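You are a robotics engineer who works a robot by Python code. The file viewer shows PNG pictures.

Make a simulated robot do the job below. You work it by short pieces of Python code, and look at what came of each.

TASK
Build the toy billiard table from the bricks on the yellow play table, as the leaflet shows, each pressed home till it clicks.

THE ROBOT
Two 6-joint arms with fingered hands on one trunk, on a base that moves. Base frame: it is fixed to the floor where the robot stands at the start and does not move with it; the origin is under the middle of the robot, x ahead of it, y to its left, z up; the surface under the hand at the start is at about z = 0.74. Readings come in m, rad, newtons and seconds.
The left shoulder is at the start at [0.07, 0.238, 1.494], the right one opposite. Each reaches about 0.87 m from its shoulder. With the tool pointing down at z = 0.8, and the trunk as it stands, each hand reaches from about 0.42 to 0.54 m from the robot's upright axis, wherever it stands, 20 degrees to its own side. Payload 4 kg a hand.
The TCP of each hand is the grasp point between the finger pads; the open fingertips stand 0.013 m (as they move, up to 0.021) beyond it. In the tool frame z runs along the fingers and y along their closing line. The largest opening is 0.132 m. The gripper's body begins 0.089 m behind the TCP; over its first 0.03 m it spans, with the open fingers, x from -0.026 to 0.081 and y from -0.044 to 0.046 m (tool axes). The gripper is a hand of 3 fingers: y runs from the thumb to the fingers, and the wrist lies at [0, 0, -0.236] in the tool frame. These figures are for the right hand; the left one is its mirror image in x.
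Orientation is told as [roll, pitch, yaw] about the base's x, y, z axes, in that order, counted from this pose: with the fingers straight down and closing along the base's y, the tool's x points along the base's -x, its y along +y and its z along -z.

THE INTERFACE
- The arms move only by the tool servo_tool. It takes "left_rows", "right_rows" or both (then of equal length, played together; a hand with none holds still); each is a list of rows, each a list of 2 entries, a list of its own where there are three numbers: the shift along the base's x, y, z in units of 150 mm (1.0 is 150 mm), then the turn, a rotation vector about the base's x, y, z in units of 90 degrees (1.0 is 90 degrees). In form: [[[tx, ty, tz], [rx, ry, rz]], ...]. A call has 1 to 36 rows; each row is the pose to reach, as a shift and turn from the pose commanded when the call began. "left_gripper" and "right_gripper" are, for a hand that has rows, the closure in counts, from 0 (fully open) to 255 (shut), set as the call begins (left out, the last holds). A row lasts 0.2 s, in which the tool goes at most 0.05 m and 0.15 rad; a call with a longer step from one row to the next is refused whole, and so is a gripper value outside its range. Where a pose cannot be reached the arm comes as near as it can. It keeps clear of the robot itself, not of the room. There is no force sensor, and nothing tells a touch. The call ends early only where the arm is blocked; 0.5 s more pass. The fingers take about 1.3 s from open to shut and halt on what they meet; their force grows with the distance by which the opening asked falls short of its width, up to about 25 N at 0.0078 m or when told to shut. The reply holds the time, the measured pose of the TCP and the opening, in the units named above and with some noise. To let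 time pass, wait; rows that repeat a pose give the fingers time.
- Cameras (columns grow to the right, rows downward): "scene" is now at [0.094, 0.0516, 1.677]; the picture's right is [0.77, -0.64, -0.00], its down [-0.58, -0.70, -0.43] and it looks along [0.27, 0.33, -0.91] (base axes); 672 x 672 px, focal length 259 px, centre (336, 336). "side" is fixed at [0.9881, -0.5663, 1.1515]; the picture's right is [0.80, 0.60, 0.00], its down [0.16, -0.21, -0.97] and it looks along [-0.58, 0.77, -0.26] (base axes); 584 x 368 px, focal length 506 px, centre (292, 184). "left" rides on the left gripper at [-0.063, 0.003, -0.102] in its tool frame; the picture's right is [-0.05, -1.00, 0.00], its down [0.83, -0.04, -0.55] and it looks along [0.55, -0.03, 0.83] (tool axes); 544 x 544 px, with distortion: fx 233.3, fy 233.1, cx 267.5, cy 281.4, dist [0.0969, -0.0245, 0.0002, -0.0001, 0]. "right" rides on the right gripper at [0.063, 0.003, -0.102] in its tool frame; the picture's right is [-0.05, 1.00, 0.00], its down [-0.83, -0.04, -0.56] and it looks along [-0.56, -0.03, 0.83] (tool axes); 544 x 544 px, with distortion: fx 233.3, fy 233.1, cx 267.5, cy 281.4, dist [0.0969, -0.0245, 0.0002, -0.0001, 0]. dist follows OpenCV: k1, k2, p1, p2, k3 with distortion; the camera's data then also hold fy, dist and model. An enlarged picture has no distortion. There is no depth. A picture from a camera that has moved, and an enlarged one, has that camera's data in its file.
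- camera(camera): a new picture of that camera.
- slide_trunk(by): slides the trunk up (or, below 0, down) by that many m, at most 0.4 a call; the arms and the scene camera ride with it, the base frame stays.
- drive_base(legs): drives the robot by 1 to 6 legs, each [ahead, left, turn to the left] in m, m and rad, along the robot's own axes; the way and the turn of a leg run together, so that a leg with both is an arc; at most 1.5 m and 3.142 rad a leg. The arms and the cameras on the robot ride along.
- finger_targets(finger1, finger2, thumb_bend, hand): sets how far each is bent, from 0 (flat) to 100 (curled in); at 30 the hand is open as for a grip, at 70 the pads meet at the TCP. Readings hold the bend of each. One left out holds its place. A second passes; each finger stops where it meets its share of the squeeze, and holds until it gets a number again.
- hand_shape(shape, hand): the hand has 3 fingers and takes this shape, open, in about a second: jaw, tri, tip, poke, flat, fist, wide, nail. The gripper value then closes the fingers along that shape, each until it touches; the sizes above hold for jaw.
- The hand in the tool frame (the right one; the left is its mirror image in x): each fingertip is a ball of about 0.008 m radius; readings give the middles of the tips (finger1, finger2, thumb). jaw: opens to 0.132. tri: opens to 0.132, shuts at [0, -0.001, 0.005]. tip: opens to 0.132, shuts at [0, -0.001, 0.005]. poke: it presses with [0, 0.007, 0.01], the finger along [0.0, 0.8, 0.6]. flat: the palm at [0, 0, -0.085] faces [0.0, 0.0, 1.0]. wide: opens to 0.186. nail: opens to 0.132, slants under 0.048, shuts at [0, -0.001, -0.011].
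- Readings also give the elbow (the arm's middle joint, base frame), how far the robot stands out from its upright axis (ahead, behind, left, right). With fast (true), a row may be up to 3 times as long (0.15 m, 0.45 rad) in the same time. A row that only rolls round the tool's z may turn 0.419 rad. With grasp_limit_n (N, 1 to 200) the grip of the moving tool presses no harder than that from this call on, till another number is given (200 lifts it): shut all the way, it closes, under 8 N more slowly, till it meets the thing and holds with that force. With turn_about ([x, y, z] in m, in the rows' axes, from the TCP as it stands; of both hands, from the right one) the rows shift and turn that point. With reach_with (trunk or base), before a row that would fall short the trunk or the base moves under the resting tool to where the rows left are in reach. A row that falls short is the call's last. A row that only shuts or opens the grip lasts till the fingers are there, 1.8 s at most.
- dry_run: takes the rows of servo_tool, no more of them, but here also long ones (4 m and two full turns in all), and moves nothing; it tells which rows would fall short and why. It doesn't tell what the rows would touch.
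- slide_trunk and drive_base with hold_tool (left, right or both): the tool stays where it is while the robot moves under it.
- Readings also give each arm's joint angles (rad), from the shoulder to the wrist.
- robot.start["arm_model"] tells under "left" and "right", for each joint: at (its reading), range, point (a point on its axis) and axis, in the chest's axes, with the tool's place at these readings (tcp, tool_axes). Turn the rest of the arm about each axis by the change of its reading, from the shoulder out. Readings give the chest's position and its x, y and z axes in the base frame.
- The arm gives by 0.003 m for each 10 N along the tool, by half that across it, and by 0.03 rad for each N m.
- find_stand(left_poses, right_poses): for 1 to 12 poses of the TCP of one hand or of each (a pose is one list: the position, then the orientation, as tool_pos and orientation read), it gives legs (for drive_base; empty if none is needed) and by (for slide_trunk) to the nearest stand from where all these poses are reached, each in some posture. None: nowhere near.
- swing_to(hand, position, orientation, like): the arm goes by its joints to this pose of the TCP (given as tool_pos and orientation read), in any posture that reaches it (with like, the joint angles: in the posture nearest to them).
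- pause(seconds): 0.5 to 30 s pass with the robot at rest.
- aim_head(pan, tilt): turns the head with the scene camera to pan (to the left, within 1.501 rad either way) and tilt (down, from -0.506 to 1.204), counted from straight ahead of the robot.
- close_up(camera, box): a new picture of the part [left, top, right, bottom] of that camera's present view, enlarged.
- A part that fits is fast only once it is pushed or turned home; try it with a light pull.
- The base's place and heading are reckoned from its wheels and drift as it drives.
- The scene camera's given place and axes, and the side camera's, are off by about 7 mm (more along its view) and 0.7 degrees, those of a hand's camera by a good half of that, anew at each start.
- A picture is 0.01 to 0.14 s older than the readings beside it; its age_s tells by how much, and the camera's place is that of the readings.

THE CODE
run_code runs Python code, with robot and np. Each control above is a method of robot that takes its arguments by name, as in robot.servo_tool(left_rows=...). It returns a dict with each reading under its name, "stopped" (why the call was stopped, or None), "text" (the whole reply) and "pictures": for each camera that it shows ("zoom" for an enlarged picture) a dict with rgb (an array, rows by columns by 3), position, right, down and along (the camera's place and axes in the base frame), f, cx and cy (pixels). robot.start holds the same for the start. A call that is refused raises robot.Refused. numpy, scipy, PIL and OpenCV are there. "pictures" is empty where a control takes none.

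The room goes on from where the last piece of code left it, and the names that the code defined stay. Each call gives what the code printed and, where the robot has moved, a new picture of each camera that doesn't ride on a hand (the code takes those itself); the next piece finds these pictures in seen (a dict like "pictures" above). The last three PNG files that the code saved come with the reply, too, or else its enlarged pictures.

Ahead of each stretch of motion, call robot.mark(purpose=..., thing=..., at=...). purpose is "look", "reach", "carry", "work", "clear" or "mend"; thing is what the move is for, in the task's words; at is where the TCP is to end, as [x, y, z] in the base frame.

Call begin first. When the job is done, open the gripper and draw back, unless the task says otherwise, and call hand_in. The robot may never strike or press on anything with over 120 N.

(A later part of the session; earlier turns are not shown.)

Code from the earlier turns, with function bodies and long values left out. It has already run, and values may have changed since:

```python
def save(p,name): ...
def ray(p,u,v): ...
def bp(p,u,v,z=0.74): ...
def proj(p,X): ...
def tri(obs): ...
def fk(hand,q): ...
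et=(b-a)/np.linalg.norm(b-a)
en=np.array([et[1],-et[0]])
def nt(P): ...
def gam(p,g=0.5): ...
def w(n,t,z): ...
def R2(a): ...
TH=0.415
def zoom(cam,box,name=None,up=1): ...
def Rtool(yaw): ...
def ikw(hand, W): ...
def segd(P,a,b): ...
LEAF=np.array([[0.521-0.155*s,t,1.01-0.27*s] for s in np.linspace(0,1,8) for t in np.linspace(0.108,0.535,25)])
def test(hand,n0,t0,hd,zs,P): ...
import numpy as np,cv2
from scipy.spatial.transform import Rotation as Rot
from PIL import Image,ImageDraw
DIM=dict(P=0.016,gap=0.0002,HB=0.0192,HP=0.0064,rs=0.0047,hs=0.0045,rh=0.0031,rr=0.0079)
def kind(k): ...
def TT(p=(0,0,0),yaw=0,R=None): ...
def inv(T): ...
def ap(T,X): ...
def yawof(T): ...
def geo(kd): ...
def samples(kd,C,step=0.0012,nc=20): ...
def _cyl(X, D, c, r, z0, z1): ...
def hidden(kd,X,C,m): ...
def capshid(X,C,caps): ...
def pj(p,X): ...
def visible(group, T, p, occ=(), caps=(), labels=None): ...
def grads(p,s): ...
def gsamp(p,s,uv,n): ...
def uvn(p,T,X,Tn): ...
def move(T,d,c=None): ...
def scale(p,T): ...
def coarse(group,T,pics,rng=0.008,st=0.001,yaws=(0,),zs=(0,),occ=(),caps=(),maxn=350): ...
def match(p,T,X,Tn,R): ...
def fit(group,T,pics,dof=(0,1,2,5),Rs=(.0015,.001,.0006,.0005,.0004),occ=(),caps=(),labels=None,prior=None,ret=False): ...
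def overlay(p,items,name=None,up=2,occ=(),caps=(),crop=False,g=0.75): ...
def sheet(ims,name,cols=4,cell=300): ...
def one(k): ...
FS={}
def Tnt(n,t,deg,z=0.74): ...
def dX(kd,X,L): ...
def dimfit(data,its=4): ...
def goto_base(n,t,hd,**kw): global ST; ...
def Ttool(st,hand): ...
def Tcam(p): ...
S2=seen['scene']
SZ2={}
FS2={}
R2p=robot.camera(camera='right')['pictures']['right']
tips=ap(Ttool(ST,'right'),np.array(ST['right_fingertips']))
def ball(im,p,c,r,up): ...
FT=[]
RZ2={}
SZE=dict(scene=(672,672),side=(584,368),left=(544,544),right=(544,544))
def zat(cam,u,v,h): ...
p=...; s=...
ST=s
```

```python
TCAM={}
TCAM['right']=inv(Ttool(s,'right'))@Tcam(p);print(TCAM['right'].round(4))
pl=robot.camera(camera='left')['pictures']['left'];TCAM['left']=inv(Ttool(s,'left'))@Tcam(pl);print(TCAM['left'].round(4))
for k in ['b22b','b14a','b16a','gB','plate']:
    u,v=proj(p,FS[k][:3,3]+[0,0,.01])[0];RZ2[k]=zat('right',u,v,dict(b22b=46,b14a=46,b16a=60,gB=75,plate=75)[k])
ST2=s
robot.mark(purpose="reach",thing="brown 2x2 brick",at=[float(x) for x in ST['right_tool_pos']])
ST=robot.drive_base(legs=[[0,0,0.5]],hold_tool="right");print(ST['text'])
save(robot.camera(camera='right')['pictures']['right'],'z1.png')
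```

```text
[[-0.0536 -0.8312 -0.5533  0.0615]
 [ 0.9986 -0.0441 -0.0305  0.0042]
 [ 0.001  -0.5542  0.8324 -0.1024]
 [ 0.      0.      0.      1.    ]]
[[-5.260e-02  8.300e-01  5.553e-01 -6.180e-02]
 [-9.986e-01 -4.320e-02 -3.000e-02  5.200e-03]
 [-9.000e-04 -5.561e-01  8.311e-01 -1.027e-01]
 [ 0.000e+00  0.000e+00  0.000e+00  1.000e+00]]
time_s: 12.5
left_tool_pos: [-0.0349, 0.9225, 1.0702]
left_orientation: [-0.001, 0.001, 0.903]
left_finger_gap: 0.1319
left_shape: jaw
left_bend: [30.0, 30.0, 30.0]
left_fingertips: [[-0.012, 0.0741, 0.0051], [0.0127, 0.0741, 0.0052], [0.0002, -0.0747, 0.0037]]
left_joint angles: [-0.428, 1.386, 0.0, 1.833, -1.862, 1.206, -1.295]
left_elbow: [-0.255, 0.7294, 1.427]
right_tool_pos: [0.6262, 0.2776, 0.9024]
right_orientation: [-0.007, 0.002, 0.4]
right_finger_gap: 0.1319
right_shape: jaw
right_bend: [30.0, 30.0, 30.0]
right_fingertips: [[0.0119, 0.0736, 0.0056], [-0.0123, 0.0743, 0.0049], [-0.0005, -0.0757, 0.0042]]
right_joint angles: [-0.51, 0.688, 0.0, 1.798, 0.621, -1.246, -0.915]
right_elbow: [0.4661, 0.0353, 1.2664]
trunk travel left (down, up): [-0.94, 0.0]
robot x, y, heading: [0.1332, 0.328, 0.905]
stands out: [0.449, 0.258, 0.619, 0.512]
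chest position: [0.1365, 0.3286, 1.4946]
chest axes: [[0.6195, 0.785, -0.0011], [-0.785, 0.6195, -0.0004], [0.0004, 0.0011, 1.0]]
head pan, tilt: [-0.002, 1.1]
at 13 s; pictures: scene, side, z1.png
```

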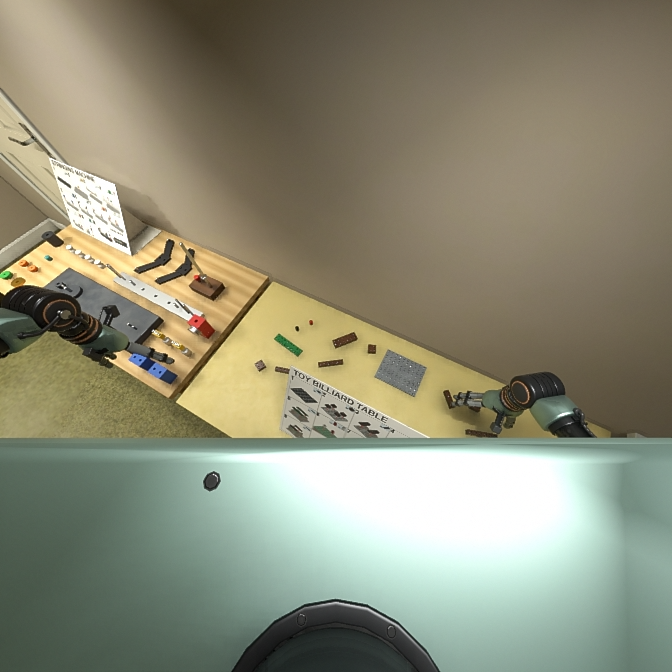

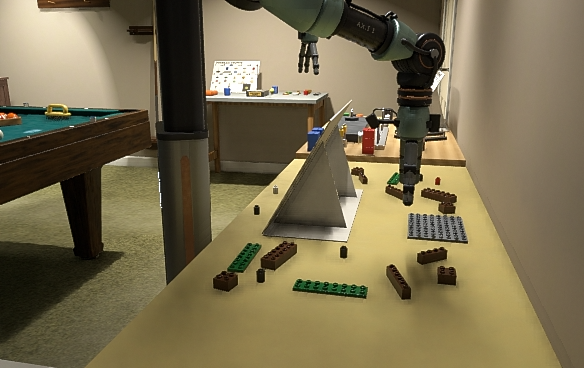

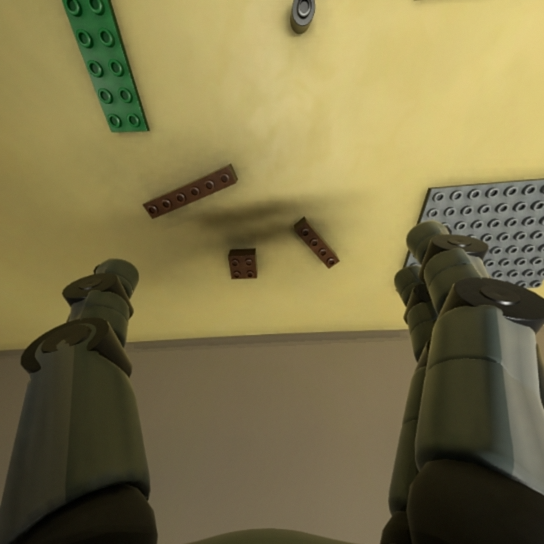

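```python
lib2=r'''
FLIP=np.diag([-1.,1,-1])
def v2T(v): return TT(v[:3],R=Rot.from_euler('xyz',v[3:]).as_matrix()@FLIP)
def T2v(T,near=None):
    v=np.r_[T[:3,3],Rot.from_matrix(T[:3,:3]@FLIP).as_euler('xyz')]
    if near is not None:v[5]+=2*np.pi*np.round((near-v[5])/(2*np.pi))
    return v
def shot(cam): return robot.camera(camera=cam)['pictures'][cam]
def now(hand):
    return Tcam(shot(hand))@inv(TCAM[hand])
def sync(hand):
    CMD[hand]=T2v(now(hand),CMD[hand][5] if hand in CMD else None);return CMD[hand].copy()
def plan(start,wps,vmax=0.04,wmax=0.135,rad=0.03,minrows=2):
    # wps: 6-vectors or (6-vector,speed)
    P=[np.array(start,float)];V=[]
    for x in wps:
        if isinstance(x,tuple):P.append(np.array(x[0],float));V.append(x[1])
        else:P.append(np.array(x,float));V.append(vmax)
    pts=[P[0]];vs=[]
    def add(q,v):
        pts.append(q);vs.append(v)
    for i in range(1,len(P)):
        if i<len(P)-1:
            la=np.linalg.norm((P[i]-P[i-1])[:3]);lb=np.linalg.norm((P[i+1]-P[i])[:3]);r=min(rad,.45*la,.45*lb)
            a=P[i]+(P[i-1]-P[i])*r/max(la,1e-9);b=P[i]+(P[i+1]-P[i])*r/max(lb,1e-9)
        else:a=P[i]
        s0=pts[-1]
        for s in np.linspace(0,1,41)[1:]:add(s0+(a-s0)*s,V[i-1])
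        if i<len(P)-1:
            for s in np.linspace(0,1,21)[1:]:add((1-s)**2*a+2*s*(1-s)*P[i]+s*s*b,V[i-1]**(1-s)*V[i]**s)
    pts=np.array(pts);d=np.diff(pts,axis=0);c=np.r_[0,np.cumsum(np.maximum(np.linalg.norm(d[:,:3],axis=1)/vs,np.linalg.norm(d[:,3:],axis=1)/wmax)+1e-9)]
    N=max(minrows,int(np.ceil(c[-1]+1.5)))
    while True:
        k=np.arange(N);wv=np.minimum(1,np.minimum((k+1)/2.5,(N-k)/2.5))
        if c[-1]/wv.sum()<=1.03:break
        N+=1
    u=np.cumsum(wv)/wv.sum()*c[-1]
    return np.stack([np.interp(u,c,pts[:,j]) for j in range(6)],1)
def torows(start,path):
    R0=Rot.from_euler('xyz',start[3:])
    return [[[float(x) for x in (v[:3]-start[:3])/0.15],[float(x) for x in (Rot.from_euler('xyz',v[3:])*R0.inv()).as_rotvec()/(np.pi/2)]] for v in path]
def play(paths,grip={},**kw):
    global ST
    n=max(len(p) for p in paths.values());paths={h:np.vstack([p,np.tile(p[-1],(n-len(p),1))]) for h,p in paths.items()}
    m=int(np.ceil(n/36));m=int(np.ceil(n/m))
    for i in range(0,n,m):
        a=dict(kw)
        for h,p in paths.items():
            a[h+'_rows']=torows(CMD[h],p[i:i+m])
            if i==0 and grip.get(h) is not None:a[h+'_gripper']=int(round(grip[h]))
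        ST=robot.servo_tool(**a)
        if ST['stopped']:
            print('STOPPED',ST['stopped'])
            for h in paths:sync(h)
            raise RuntimeError(ST['text'])
        for h,p in paths.items():CMD[h]=p[i:i+m][-1].copy()
    return ST
def go(hand,wps,grip=None,hold=0,kw={},**pk):
    p=plan(CMD[hand],wps,**pk)
    if hold:p=np.vstack([p,np.tile(p[-1],(hold,1))])
    return play({hand:p},{hand:grip},**kw)
def gripto(hand,g,**kw): return play({hand:CMD[hand][None]},{hand:g},**kw)
def dz(v,z): return np.array(v)+[0,0,z,0,0,0]
def rep(hand):
    v=T2v(now(hand),CMD[hand][5]);e=v-CMD[hand]
    print(hand,'nt',nt(v),'z %.4f'%v[2],'yaw %.1f'%np.degrees(v[5]-TH),'meas-cmd mm',(e[:3]*1e3).round(2),'mrad',(e[3:]*1e3).round(1),'gap',ST[hand+'_finger_gap'],'tips',ST[hand+'_fingertips'],'q',ST[hand+'_joint angles'],'zs',ST['chest position'][2]);return v
def fcaps(hand,Tt=None):
    Tt=now(hand) if Tt is None else Tt;C=[]
    for i,t in enumerate(np.array(ST[hand+'_fingertips'])):
        s=1 if i<2 else -1;a=t+[0,s*.0015,0];b=np.array([t[0],t[1]*.85+s*.012,-.022]);c=np.array([t[0],t[1]*.55+s*.026,-.055]);d=np.array([t[0],s*.035,-.1])
        C+=[(ap(Tt,a),ap(Tt,a*.5+b*.5),.0105),(ap(Tt,b),ap(Tt,b),.015),(ap(Tt,b*.7+c*.3),ap(Tt,c),.017),(ap(Tt,c),ap(Tt,d),.02)]
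    return C
def tiles(cam,items,half=68,mar=0.006,p=None):
    p=shot(cam) if p is None else p;U=[];W,H=SZE[cam]
    for group,T in items:
        for kd,Tr in group:
            a,b,h,_=geo(kd);X=np.array([[x,y,z] for x in np.linspace(-a-mar,a+mar,7) for y in np.linspace(-b-mar,b+mar,7) for z in(0,h+.005)])
            Xw=ap(T@Tr,X);c=(Xw-p['position']);ok=(c@p['along'])/np.linalg.norm(c,axis=1)>0.5;U.append(proj(p,Xw[ok]))
    U=np.vstack(U);U=U[(U[:,0]>0)&(U[:,0]<W)&(U[:,1]>0)&(U[:,1]<H)];lo,hi=U.min(0),U.max(0);sz=hi-lo
    if sz.max()<2.6*half:return [zat(cam,*(lo+hi)/2,max(46,sz.max()/2))]
    n=np.ceil(sz/(2.2*half)).astype(int);h=max((sz/n).max()/2,46);out=[]
    for j in range(n[1]):
        for i in range(n[0]):
            c=lo+sz*(np.array([i,j])+.5)/n
            if (np.abs(U-c).max(1)<h).sum()>3:out.append(zat(cam,*c,h))
    return out
# arm clearance to the leaflet (table frame), for TCP positions in the base frame
def clear_leaf(hand,P,zs=None,base=None):
    x,y,h=ST['robot x, y, heading'] if base is None else base;zs=ST['chest position'][2] if zs is None else zs
    Rm=Rot.from_euler('z',h).as_matrix();o=np.array([x,y,zs]);q,e,pts=ikw(hand,Rm.T@(np.array(P[:3])+[0,0,.2364]-o));pts=pts@Rm.T+o
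    L=np.c_[LEAF[:,:1]*en+LEAF[:,1:2]*et,LEAF[:,2]];P=np.array(P[:3])
    arm=min(segd(L,pts[1],pts[3]).min()-.055,np.linalg.norm(L-pts[3],axis=1).min()-.07,segd(L,pts[4],pts[5]).min()-.045)
    hnd=min(segd(L,pts[5],P+[0,0,.16]).min()-.075,segd(L,P+[0,0,.12],P+[0,0,.09]).min()-.085,segd(L,P+[0,0,.09],P).min()-.05)
    return q,e,arm,hnd
def check(hand,path,**kw):
    r=[clear_leaf(hand,v,**kw) for v in path];q=np.array([x[0] for x in r])
    print('check',hand,'rows',len(path),'ik err %.3f'%max(x[1] for x in r),'arm clr %.3f'%min(x[2] for x in r),'hand clr %.3f'%min(x[3] for x in r),'qmin',q.min(0).round(2),'qmax',q.max(0).round(2))
def dry(hand,path):
    path=path[np.unique(np.linspace(0,len(path)-1,min(36,len(path))).round().astype(int))]
    print(robot.dry_run(**{hand+'_rows':torows(CMD[hand],path)})['text'])
HP,HB=DIM['HP'],DIM['HB']
SLOT=dict(legFR=TT([-.048,-.032,HP]),legNR=TT([-.048,.032,HP]),legFL=TT([.048,-.032,HP]),legNL=TT([.048,.032,HP]),
 barL=TT([.048,0,HP+HB],np.pi/2),barR=TT([-.048,0,HP+HB],np.pi/2),gM=TT([0,0,HP+2*HB]),gF=TT([0,-.032,HP+2*HB]),gN=TT([0,.032,HP+2*HB]),
 white=TT([.024,.008,2*HP+2*HB]),red=TT([-.024,-.008,2*HP+2*HB]),
 kFL=TT([.056,-.04,2*HP+2*HB]),kNL=TT([.056,.04,2*HP+2*HB]),kFR=TT([-.056,-.04,2*HP+2*HB]),kNR=TT([-.056,.04,2*HP+2*HB]),
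 railL=TT([.056,0,2*HP+2*HB],np.pi/2),railR=TT([-.056,0,2*HP+2*HB],np.pi/2),railF=TT([0,-.04,2*HP+2*HB]),railN=TT([0,.04,2*HP+2*HB]))
'''
open('lib2.py','w').write(lib2);exec(lib2)
LEAF=np.array([[0.521-0.155*s,t,1.01-0.27*s] for s in np.linspace(0,1,16) for t in np.linspace(0.108,0.537,44)])
CMD={}
TCAM['right'][:3,3]=[0.063,0.003,-0.102];TCAM['left'][:3,3]=[-0.063,0.003,-0.102]
sync('right');sync('left');print(CMD)
def V(n,t,z,deg): return np.array([*w(n,t,z),0,0,TH+np.radians(deg)])
for zs in (1.494,1.465,1.44):
    print(zs)
    for P in [(0.786,0.195,0.75),(0.722,0.195,0.75),(0.722,0.195,0.80),(0.786,0.243,0.785),(0.722,0.243,0.785),(0.76,-0.035,0.745),(0.564,0.033,0.745),(0.376,-0.143,0.745),(0.372,-0.02,0.745),(0.44,-0.01,0.745)]:
        q,e,a,h=clear_leaf('right',w(*P),zs);print('  ',P,q.round(2),round(e,3),round(a,3),round(h,3))
dry('right',np.array([V(0.76,-0.035,0.745,0),V(0.786,0.195,0.80,0),V(0.786,0.195,0.745,0),V(0.376,-0.143,0.745,-14)]))
```

```text
{'right': array([ 0.6251605 ,  0.28001403,  0.90152082, -0.00502283,  0.00151824,
        0.39959544]), 'left': array([-3.58808918e-02,  9.23417465e-01,  1.07097355e+00,  6.21702029e-05,
        1.16931679e-03,  9.02135350e-01])}
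1.494
   (0.786, 0.195, 0.75) [0.44 0.09 0.4 ] 0.0 0.121 0.191
   (0.722, 0.195, 0.75) [0.13 0.05 0.88] 0.0 0.052 0.127
   (0.722, 0.195, 0.8) [0.02 0.06 1.19] 0.0 0.057 0.126
   (0.786, 0.243, 0.785) [0.36 0.03 0.68] 0.0 0.11 0.19
   (0.722, 0.243, 0.785) [ 0.12 -0.03  1.02] 0.0 0.058 0.126
   (0.76, -0.035, 0.745) [0.08 0.44 0.67] 0.0 0.156 0.205
   (0.564, 0.033, 0.745) [-0.49  0.23  1.36] 0.0 0.043 0.016
   (0.376, -0.143, 0.745) [-0.91  0.36  1.21] 0.0 0.23 0.169
   (0.372, -0.02, 0.745) [-0.88  0.13  1.41] 0.0 0.127 0.05
   (0.44, -0.01, 0.745) [-0.77  0.19  1.43] 0.0 0.086 0.033
1.465
   (0.786, 0.195, 0.75) [0.28 0.1  0.77] 0.0 0.08 0.191
   (0.722, 0.195, 0.75) [0.06 0.05 1.07] 0.0 0.027 0.127
   (0.722, 0.195, 0.8) [-0.02  0.06  1.34] 0.0 0.037 0.126
   (0.786, 0.243, 0.785) [0.28 0.03 0.91] 0.0 0.081 0.19
   (0.722, 0.243, 0.785) [ 0.07 -0.03  1.18] 0.0 0.036 0.126
   (0.76, -0.035, 0.745) [-0.04  0.48  0.92] 0.0 0.157 0.205
   (0.564, 0.033, 0.745) [-0.55  0.26  1.51] 0.0 0.044 0.016
   (0.376, -0.143, 0.745) [-1.01  0.4   1.37] 0.0 0.23 0.169
   (0.372, -0.02, 0.745) [-0.96  0.15  1.56] 0.0 0.127 0.05
   (0.44, -0.01, 0.745) [-0.85  0.22  1.58] 0.0 0.086 0.033
1.44
   (0.786, 0.195, 0.75) [0.22 0.11 0.95] 0.0 0.058 0.191
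   (0.722, 0.195, 0.75) [0.01 0.06 1.21] 0.0 0.008 0.127
   (0.722, 0.195, 0.8) [-0.05  0.07  1.45] 0.0 0.02 0.126
   (0.786, 0.243, 0.785) [0.24 0.03 1.06] 0.0 0.056 0.19
   (0.722, 0.243, 0.785) [ 0.04 -0.04  1.3 ] 0.0 0.017 0.126
   (0.76, -0.035, 0.745) [-0.11  0.52  1.08] 0.0 0.161 0.205
   (0.564, 0.033, 0.745) [-0.6   0.29  1.63] 0.0 0.045 0.016
   (0.376, -0.143, 0.745) [-1.1   0.45  1.49] 0.0 0.23 0.169
   (0.372, -0.02, 0.745) [-1.03  0.16  1.67] 0.0 0.127 0.05
   (0.44, -0.01, 0.745) [-0.91  0.24  1.7 ] 0.0 0.086 0.033
every row is in reach
right fingertips at the last pose, as now bent (base frame): [[0.377, 0.089, 0.741], [0.401, 0.093, 0.741], [0.415, -0.055, 0.742]]
at 13 s; pictures: scene, side
```

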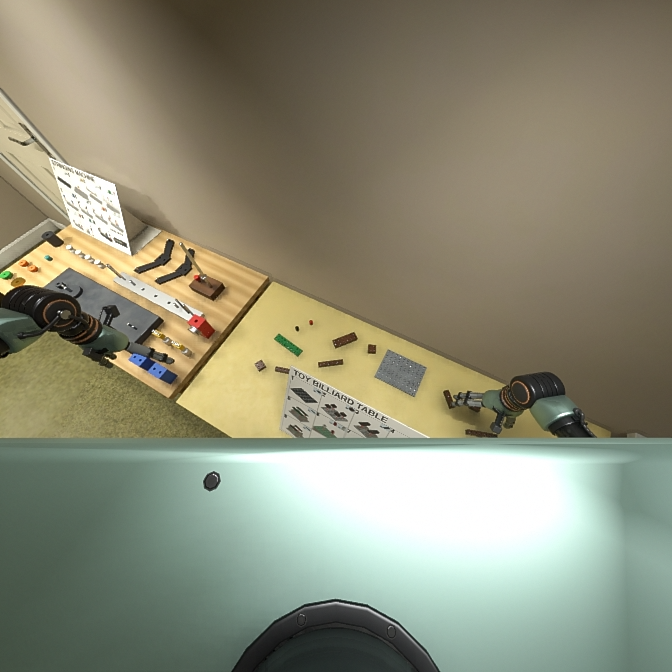

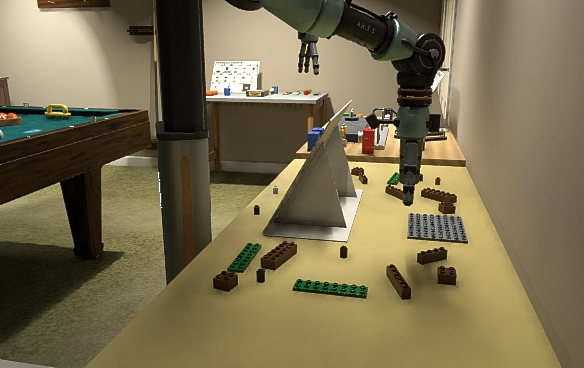

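```python
POS={k:(FS2[k] if k in FS2 else move(FS[k],np.r_[0.002*en+0.004*et,0,0,0,0])).copy() for k in FS}
BUILD=[('plate',np.eye(4))]
def desc(T): return '%s z %.4f yaw %.2f tilt %s'%(np.array([T[:2,3]@en,T[:2,3]@et]).round(4),T[2,3],np.degrees(yawof(T)-TH),(np.array([T[:2,2]@en,T[:2,2]@et])*1e3).round(1))
def locate(hand,k,rng=0.006,dof=None,show=None,yaws=(-2,0,2),zs=(0,),half=68):
    g=BUILD if k=='plate' else one(k);T=POS[k];ps=tiles(hand,[(g,T)],half=half,mar=rng);caps=fcaps(hand);rd=kind(k)=='r'
    if rng>0.001:T,s=coarse(g,T,ps,rng=rng,st=max(0.0007,rng/8),yaws=np.radians([0] if rd or k=='plate' else yaws),zs=zs,caps=caps)
    else:s=0
    T,info=fit(g,T,ps,dof=dof or ((0,1) if rd else (0,1,2,5)),caps=caps)
    print(k,desc(T),'moved',((T[:3,3]-POS[k][:3,3])*1e3).round(1),round(s,2),info);POS[k]=T
    ims=[overlay(p,[(g,T)],caps=caps,up=2,crop=len(ps)==1) for p in ps]
    if show:sheet(ims,show,min(2,len(ims)),600)
    return ims
for k in ['b22b','b14a','b16a']:POS[k][2,3]=0.742
POS['plate'][2,3]=0.742
ims=locate('right','b22b',0.012)+locate('right','b14a',0.012)+locate('right','b16a',0.012)
POS['plate'][:2,3]=FS['plate'][:2,3]+POS['b14a'][:2,3]-FS['b14a'][:2,3]
ims+=locate('right','plate',0.005);sheet(ims,'z1.png',3,400)
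T=POS['b22b'];v=np.r_[T[:2,3],0.742+0.019+0.004+0.021+0.012,0,0,yawof(T)];print(nt(v),v)
```

```text
b22b [ 0.7605 -0.0318] z 0.7427 yaw -1.11 tilt [0. 0.] moved [-2.8  3.9  0.7] 2.43 {'n': 402, 'N': 424, 'sg': 0.53, 'sd': [0.15, 0.03, 0.25, 0.0, 0.0, 1.48]}
b14a [0.739  0.0563] z 0.7429 yaw 38.76 tilt [0. 0.] moved [-2.6  4.   0.9] 2.04 {'n': 443, 'N': 466, 'sg': 0.51, 'sd': [0.08, 0.09, 0.23, 0.0, 0.0, 0.69]}
b16a [ 0.6746 -0.0739] z 0.7432 yaw 108.08 tilt [0. 0.] moved [-3.6  3.9  1.2] 2.41 {'n': 615, 'N': 655, 'sg': 0.54, 'sd': [0.06, 0.04, 0.18, 0.0, 0.0, 0.49]}
plate [0.7555 0.2448] z 0.7432 yaw 89.29 tilt [0. 0.] moved [ 0.9 -0.   1.2] 3.09 {'n': 1367, 'N': 1373, 'sg': 0.68, 'sd': [0.02, 0.12, 0.13, 0.0, 0.0, 0.47]}
[ 0.76  -0.032] [0.70884242 0.27732716 0.798      0.         0.         0.395658  ]
at 13 s; pictures: z1.png
```

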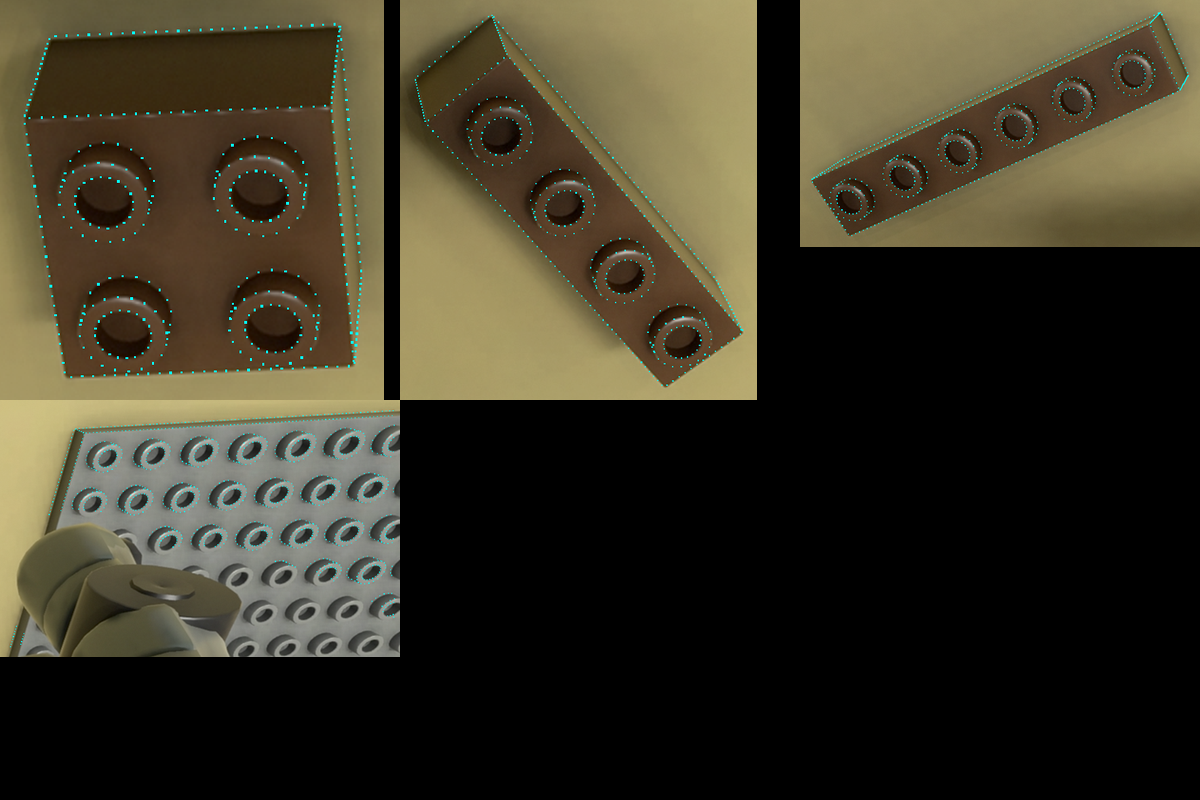

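```python
def at(v): return [round(float(x),4) for x in v[:3]]
robot.mark(purpose="reach",thing="brown 2x2 brick",at=at(dz(v,-0.035)))
go('right',[dz(v,0.03),v],grip=155)
rep('right')
locate('right','b22b',0.003,show='z1.png')
save(shot('right'),'z2.png')
```

```text
right nt [ 0.761 -0.033] z 0.8007 yaw -0.8 meas-cmd mm [ 0.9  -0.53  2.72] mrad [ 1.1 -0.3  6.2] gap 0.0505 tips [[0.012, 0.0324, 0.0047], [-0.0124, 0.0326, 0.0045], [-0.0007, -0.0354, 0.0044]] q [-0.126, 0.527, 0.0, 1.107, 0.613, -1.051, -1.33] zs 1.4946
b22b [ 0.7565 -0.0332] z 0.7425 yaw -4.06 tilt [0. 0.] moved [-3.1 -2.9 -0.3] 0.03 {'n': 11, 'N': 380, 'sg': 0.35, 'sd': [0.9, 0.33, 1.74, 0.0, 0.0, 9.83]}
at 15 s; pictures: scene, side, z1.png, z2.png
```

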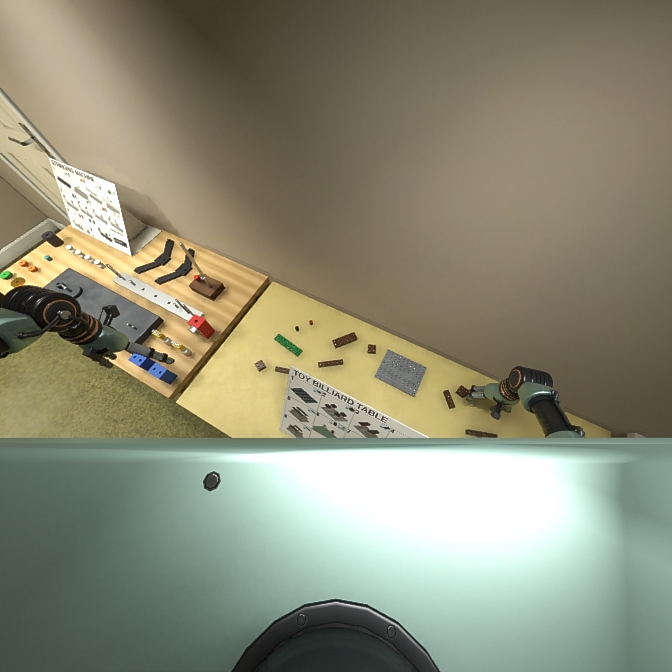

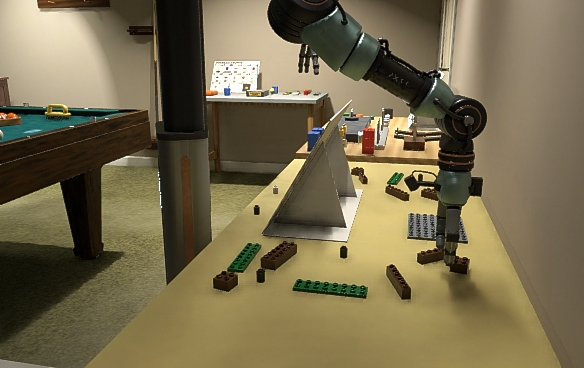

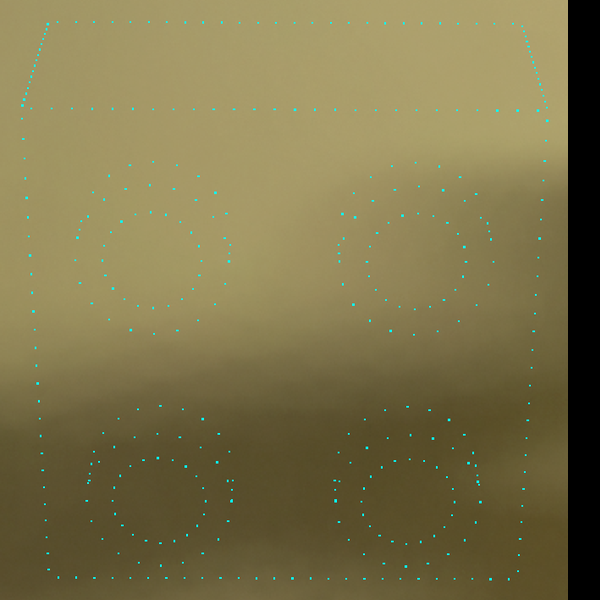

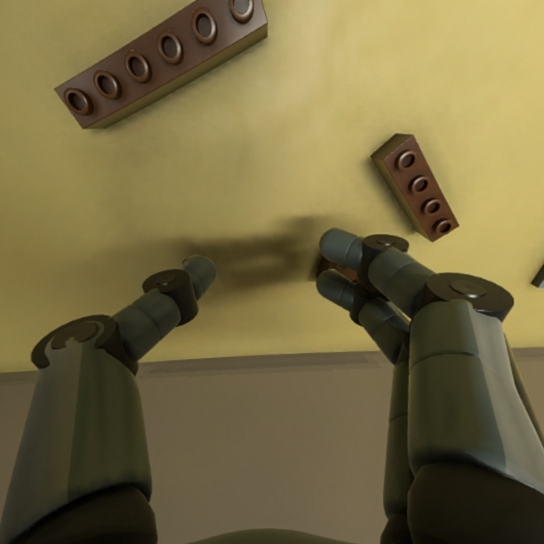

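```python
print(ST['text'])
za=zoom('side',[405,215,500,295],'z1.png',1.6)
im=Image.open('z1.png');Tt=now('right');tips=ap(Tt,np.array(ST['right_fingertips']))
for c in tips:ball(im,za,c,0.008,1.6)
im.save('z1.png');print(tips)
zb2=zoom('right',[280,210,400,330],'z2.png',1.6)
zc=zoom('scene',[430,360,500,430],'z3.png',1.3)
st0=np.array([0.6251605,0.28001403,0.90152082,-0.005,0.0015,0.3996]);pp=plan(st0,[dz(v,0.03),v]);print(pp.round(4));print(np.array(torows(st0,pp)).reshape(-1,6).round(3))
```

```text
time_s: 14.7
left_tool_pos: [-0.0346, 0.9226, 1.0701]
left_orientation: [-0.001, 0.001, 0.903]
left_finger_gap: 0.1319
left_shape: jaw
left_bend: [30.0, 30.0, 30.0]
left_fingertips: [[-0.012, 0.0741, 0.0051], [0.0127, 0.0741, 0.0052], [0.0002, -0.0747, 0.0037]]
left_joint angles: [-0.429, 1.388, 0.0, 1.833, -1.861, 1.204, -1.295]
left_elbow: [-0.2564, 0.7277, 1.4298]
right_tool_pos: [0.7089, 0.275, 0.8015]
right_orientation: [0.0, 0.0, 0.399]
right_finger_gap: 0.0505
right_shape: jaw
right_bend: [55.0, 55.0, 54.0]
right_fingertips: [[0.012, 0.0324, 0.0047], [-0.0124, 0.0326, 0.0045], [-0.0007, -0.0354, 0.0044]]
right_joint angles: [-0.126, 0.527, 0.0, 1.107, 0.613, -1.051, -1.33]
right_elbow: [0.489, 0.1323, 1.2169]
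right joints allow a turn about the tool's z of: [4.189, -1.571]
trunk travel left (down, up): [-0.94, 0.0]
robot x, y, heading: [0.1332, 0.328, 0.905]
stands out: [0.449, 0.258, 0.619, 0.55]
chest position: [0.1366, 0.3288, 1.4946]
chest axes: [[0.6196, 0.7849, -0.0012], [-0.7849, 0.6196, -0.0004], [0.0004, 0.0012, 1.0]]
head pan, tilt: [-0.002, 1.1]
[[0.68602214 0.30192871 0.79604913]
 [0.70840029 0.31165572 0.79625695]
 [0.72422805 0.24449634 0.79627653]]
[[ 6.375e-01  2.796e-01  8.907e-01 -4.300e-03  1.300e-03  3.990e-01]
 [ 6.622e-01  2.788e-01  8.690e-01 -2.800e-03  8.000e-04  3.979e-01]
 [ 6.931e-01  2.778e-01  8.418e-01 -9.000e-04  3.000e-04  3.964e-01]
 [ 7.088e-01  2.773e-01  8.145e-01  0.000e+00  0.000e+00  3.957e-01]
 [ 7.088e-01  2.773e-01  7.980e-01  0.000e+00  0.000e+00  3.957e-01]]
[[ 0.082 -0.003 -0.072  0.     0.    -0.   ]
 [ 0.247 -0.008 -0.217  0.001  0.    -0.001]
 [ 0.453 -0.015 -0.398  0.003  0.    -0.002]
 [ 0.558 -0.018 -0.58   0.003  0.    -0.003]
 [ 0.558 -0.018 -0.69   0.003  0.    -0.003]]
at 15 s; pictures: z1.png, z2.png, z3.png
```

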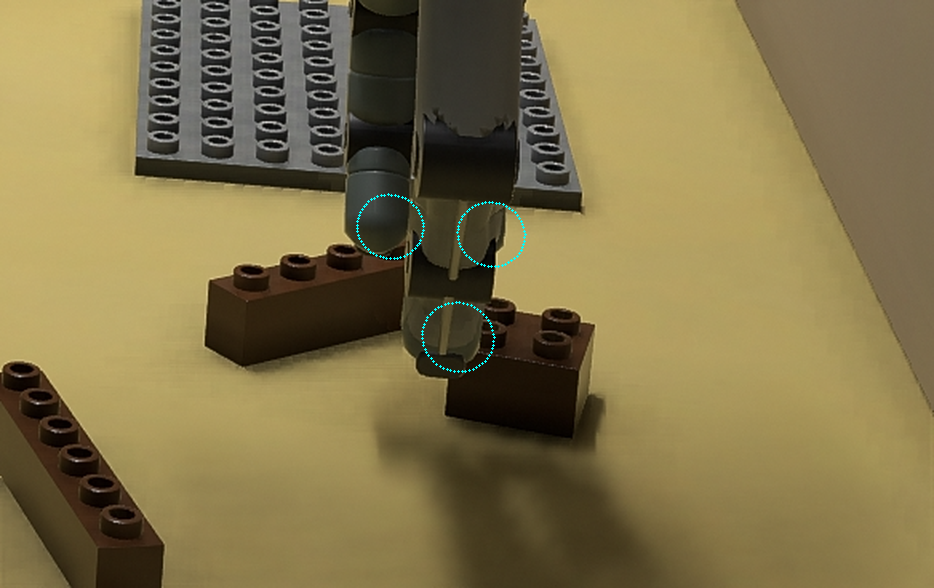

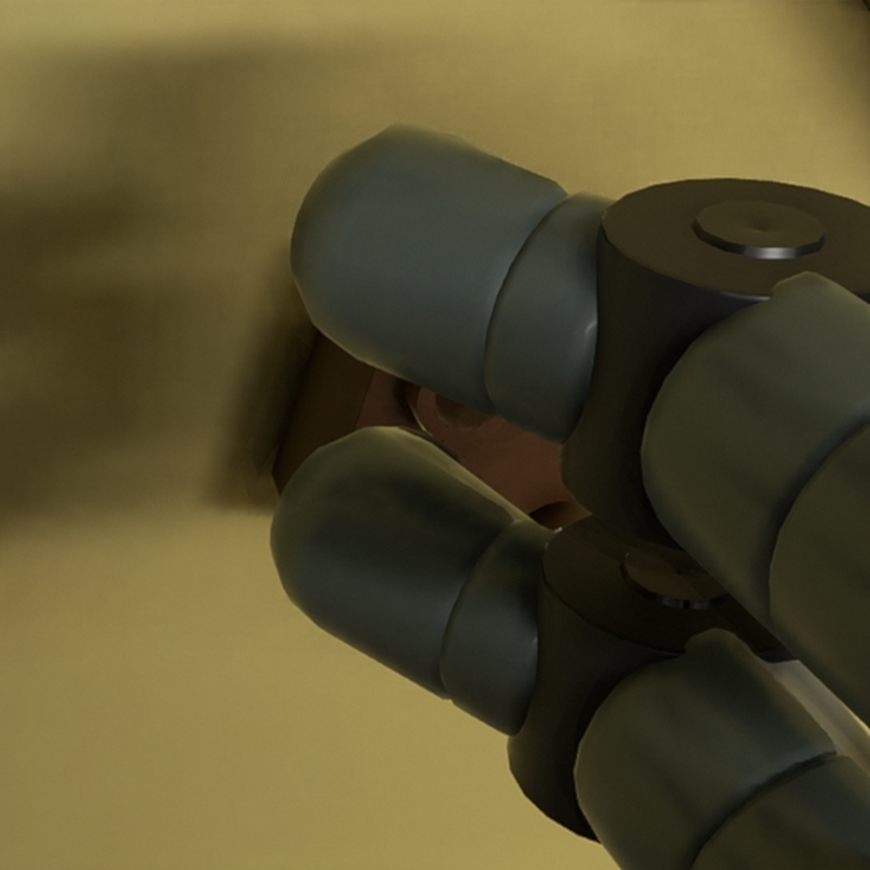

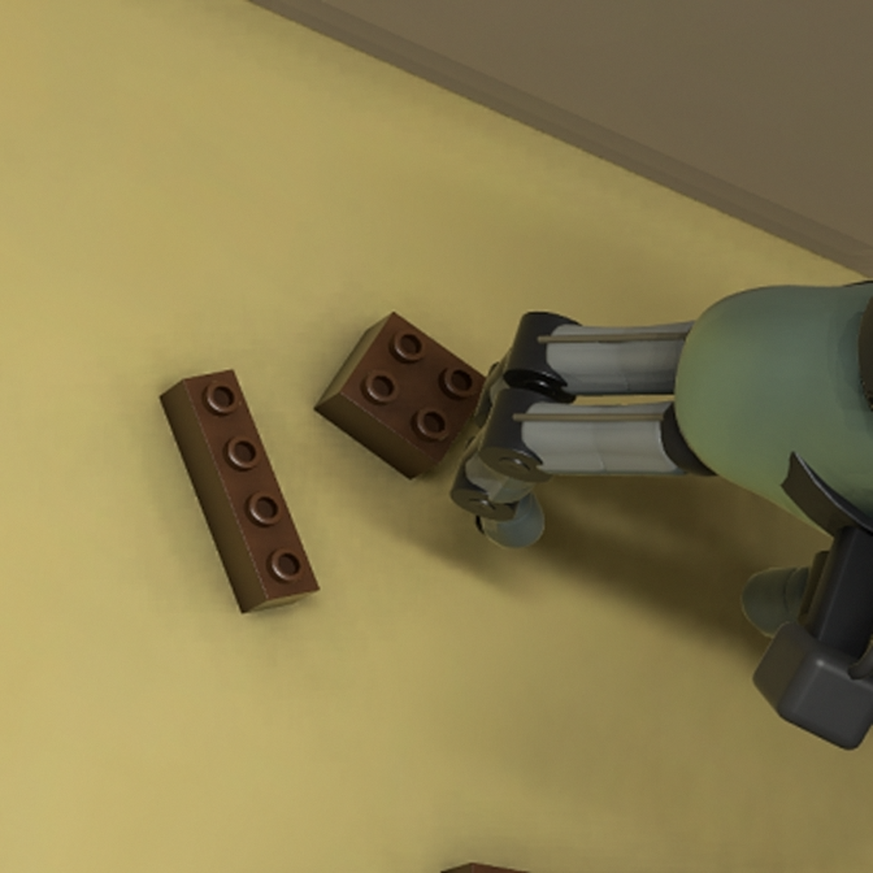

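```python
def refit(p,k,T,rng=0.008,yaws=(0,),caps=()):
    T=T.copy();g=BUILD if k=='plate' else one(k)
    T,s=coarse(g,T,[p],rng=rng,st=max(.0008,rng/10),yaws=np.radians(yaws),caps=caps);T,info=fit(g,T,[p],dof=(0,1) if kind(k)=='r' else (0,1,5),caps=caps);return T,s
Ta,s1=refit(zc,'b14a',POS['b14a'],0.015);Tb,s2=refit(zc,'b22b',Tnt(0.787,0.022,-10,0.7428),0.02,range(-20,21,4))
print(desc(Ta),s1,desc(Tb),s2)
POS['b22b']=Tb.copy();POS['b22b'][:2,3]+=POS['b14a'][:2,3]-Ta[:2,3];print(desc(POS['b22b']))
Ta2,s1=refit(za,'b14a',POS['b14a'],0.01);Tb2,s2=refit(za,'b22b',POS['b22b'],0.01);print(desc(Ta2),s1,desc(Tb2),s2)
ims=[overlay(zc,[(one('b14a'),Ta),(one('b22b'),Tb)],crop=True)]+locate('right','b14a',0.003)+locate('right','b16a',0.003)
sheet(ims,'z1.png',3,450)
```

```text
[0.7417 0.047 ] z 0.7429 yaw 38.61 tilt [0. 0.] 3.0643767578346894 [0.791  0.0129] z 0.7428 yaw -13.43 tilt [0. 0.] 2.0273652675616822
[0.7883 0.0221] z 0.7428 yaw -13.43 tilt [0. 0.]
[0.7367 0.052 ] z 0.7429 yaw 39.54 tilt [0. 0.] 2.471448938882506 [0.7857 0.0185] z 0.7428 yaw -12.67 tilt [0. 0.] 2.097582825376482
b14a [0.7394 0.056 ] z 0.7428 yaw 38.99 tilt [0. 0.] moved [ 0.5 -0.1 -0.1] 3.06 {'n': 419, 'N': 465, 'sg': 0.58, 'sd': [0.01, 0.06, 0.09, 0.0, 0.0, 0.51]}
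b16a [ 0.6754 -0.0747] z 0.7431 yaw 108.16 tilt [0. 0.] moved [ 1.  -0.5 -0.2] 2.63 {'n': 594, 'N': 601, 'sg': 0.9, 'sd': [0.01, 0.03, 0.07, 0.0, 0.0, 0.36]}
at 15 s; pictures: z1.png
```

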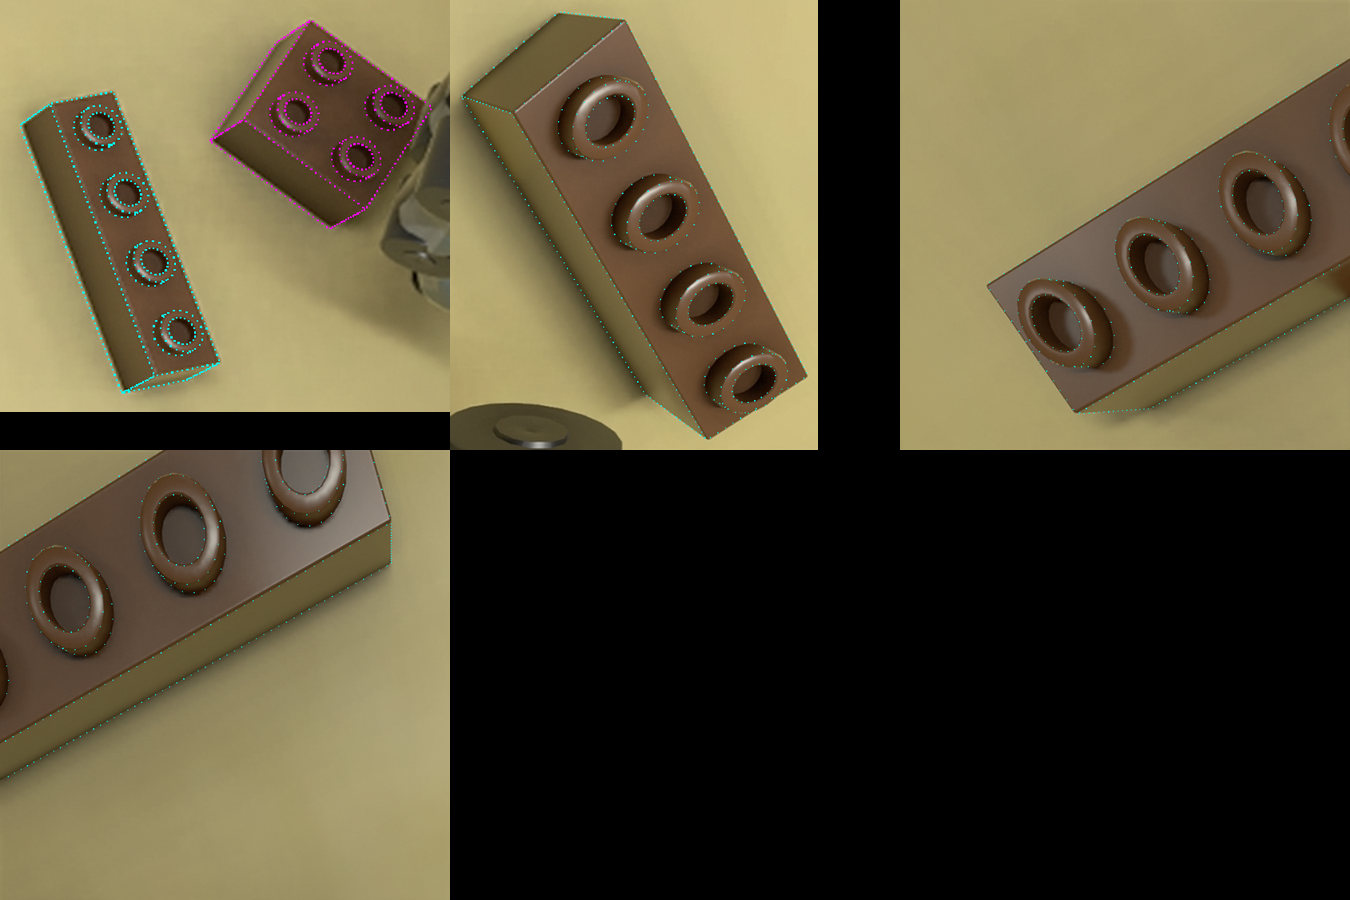

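```python
sync('right')
T=POS['b22b'];v=np.r_[T[:2,3],0.792,0,0,yawof(T)]
robot.mark(purpose="reach",thing="brown 2x2 brick",at=at(dz(v,-0.031)))
go('right',[v])
rep('right')
locate('right','b22b',0.003,show='z1.png')
save(shot('right'),'z2.png')
```

```text
right nt [0.789 0.022] z 0.7901 yaw -13.4 meas-cmd mm [ 0.54  0.22 -1.9 ] mrad [-1.3  3.3  0.5] gap 0.0505 tips [[0.012, 0.0324, 0.0047], [-0.0124, 0.0326, 0.0045], [-0.0007, -0.0354, 0.0044]] q [0.047, 0.414, 0.0, 0.967, 0.476, -1.073, -1.11] zs 1.494
b22b [0.788  0.0223] z 0.7426 yaw -13.00 tilt [0. 0.] moved [-0.3  0.1 -0.2] 2.07 {'n': 376, 'N': 381, 'sg': 0.97, 'sd': [0.06, 0.02, 0.13, 0.0, 0.0, 1.52]}
at 16 s; pictures: scene, side, z1.png, z2.png
```

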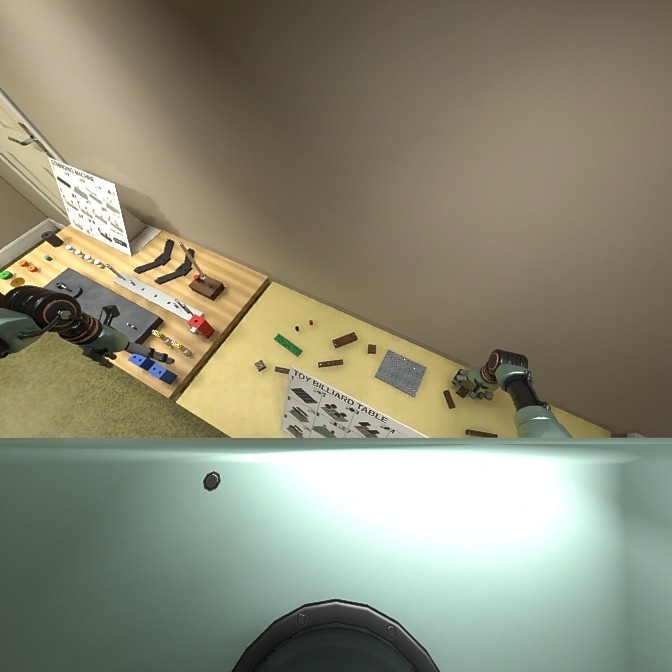

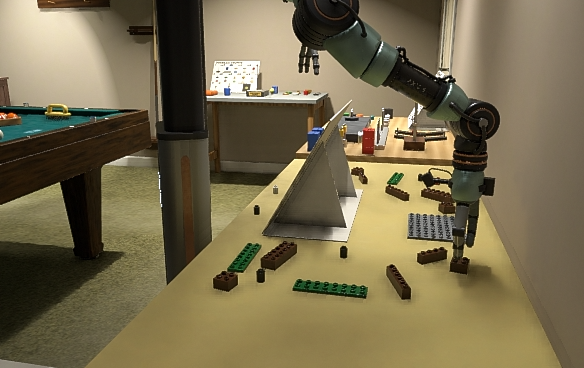

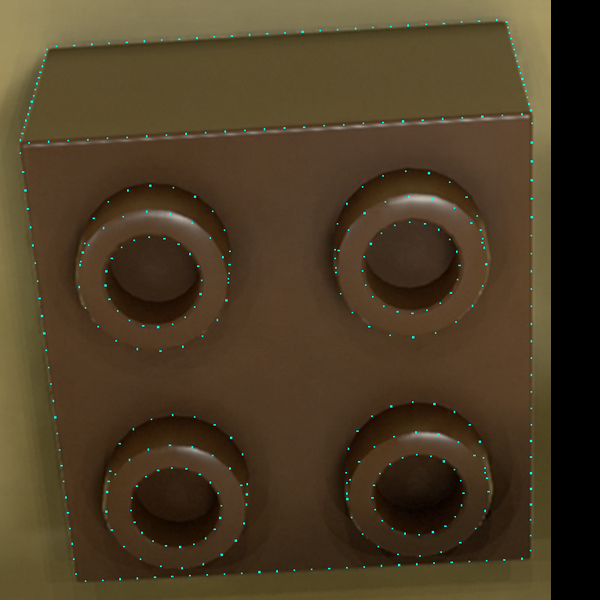

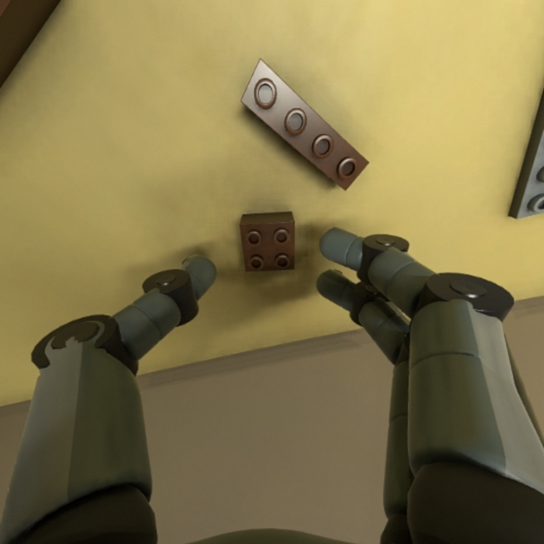

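```python
sync('right')
T=POS['b22b'];v=np.r_[T[:2,3]+0.001*R2(yawof(T))[:,1],0.7595,0,0,yawof(T)]
robot.mark(purpose="reach",thing="brown 2x2 brick",at=at(v))
go('right',[(v,0.015)])
rep('right')
gripto('right',255)
rep('right')
def inhand(hand,k,rng=0.003,show='z1.png',dof=(0,1,2,3,4,5),prior=None,T0=None):
    Tt=now(hand);T=Tt@HELD[hand] if T0 is None else T0;g=one(k);caps=fcaps(hand,Tt);ps=tiles(hand,[(g,T)],half=60,mar=max(rng,.003));rd=kind(k)=='r'
    s=0
    if rng>0.001:T,s=coarse(g,T,ps,rng=rng,st=.0006,yaws=np.radians([0] if rd else [-2,0,2]),zs=(-.001,0,.001),caps=caps)
    T,info=fit(g,T,ps,dof=[d for d in dof if not(rd and d==5)],caps=caps,prior=prior)
    H=inv(Tt)@T;old=HELD.get(hand);HELD[hand]=H
    print('in hand',k,'pos mm',(H[:3,3]*1e3).round(2),'up in tool mrad',(H[:2,2]*1e3).round(1),'yaw %.2f'%np.degrees(np.arctan2(H[1,0],-H[0,0])),round(s,2),info,'| world',desc(T))
    ims=[overlay(p,[(g,T)],caps=caps,up=2,crop=len(ps)==1) for p in ps]
    if show:sheet(ims,show,min(2,len(ims)),600)
    return ims
HELD={}
inhand('right','b22b',T0=POS['b22b'])
save(shot('right'),'z2.png')
```

```text
right nt [0.786 0.023] z 0.7579 yaw -13.4 meas-cmd mm [-2.22 -0.78 -1.62] mrad [ 0.9  3.5 -6.5] gap 0.0505 tips [[0.012, 0.0324, 0.0047], [-0.0124, 0.0326, 0.0045], [-0.0007, -0.0354, 0.0044]] q [0.14, 0.374, 0.0, 0.742, 0.464, -0.948, -1.189] zs 1.494
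right nt [0.787 0.022] z 0.7589 yaw -13.4 meas-cmd mm [-0.95 -1.74 -0.65] mrad [ 3.1 -2.6 -6.3] gap 0.0283 tips [[0.0125, 0.0209, 0.0051], [-0.0114, 0.0212, 0.0056], [-0.0003, -0.0211, 0.0025]] q [0.131, 0.375, 0.0, 0.752, 0.468, -0.944, -1.185] zs 1.494
in hand b22b pos mm [-0.84 -0.29 14.08] up in tool mrad [ 7.5 16.1] yaw 0.22 2.04 {'n': 329, 'N': 339, 'sg': 0.78, 'sd': [0.07, 0.06, 0.08, 2.64, 1.73, 1.53]} | world [0.7874 0.0216] z 0.7448 yaw -13.15 tilt [-6.8 15. ]
at 19 s; pictures: scene, side, z1.png, z2.png
```

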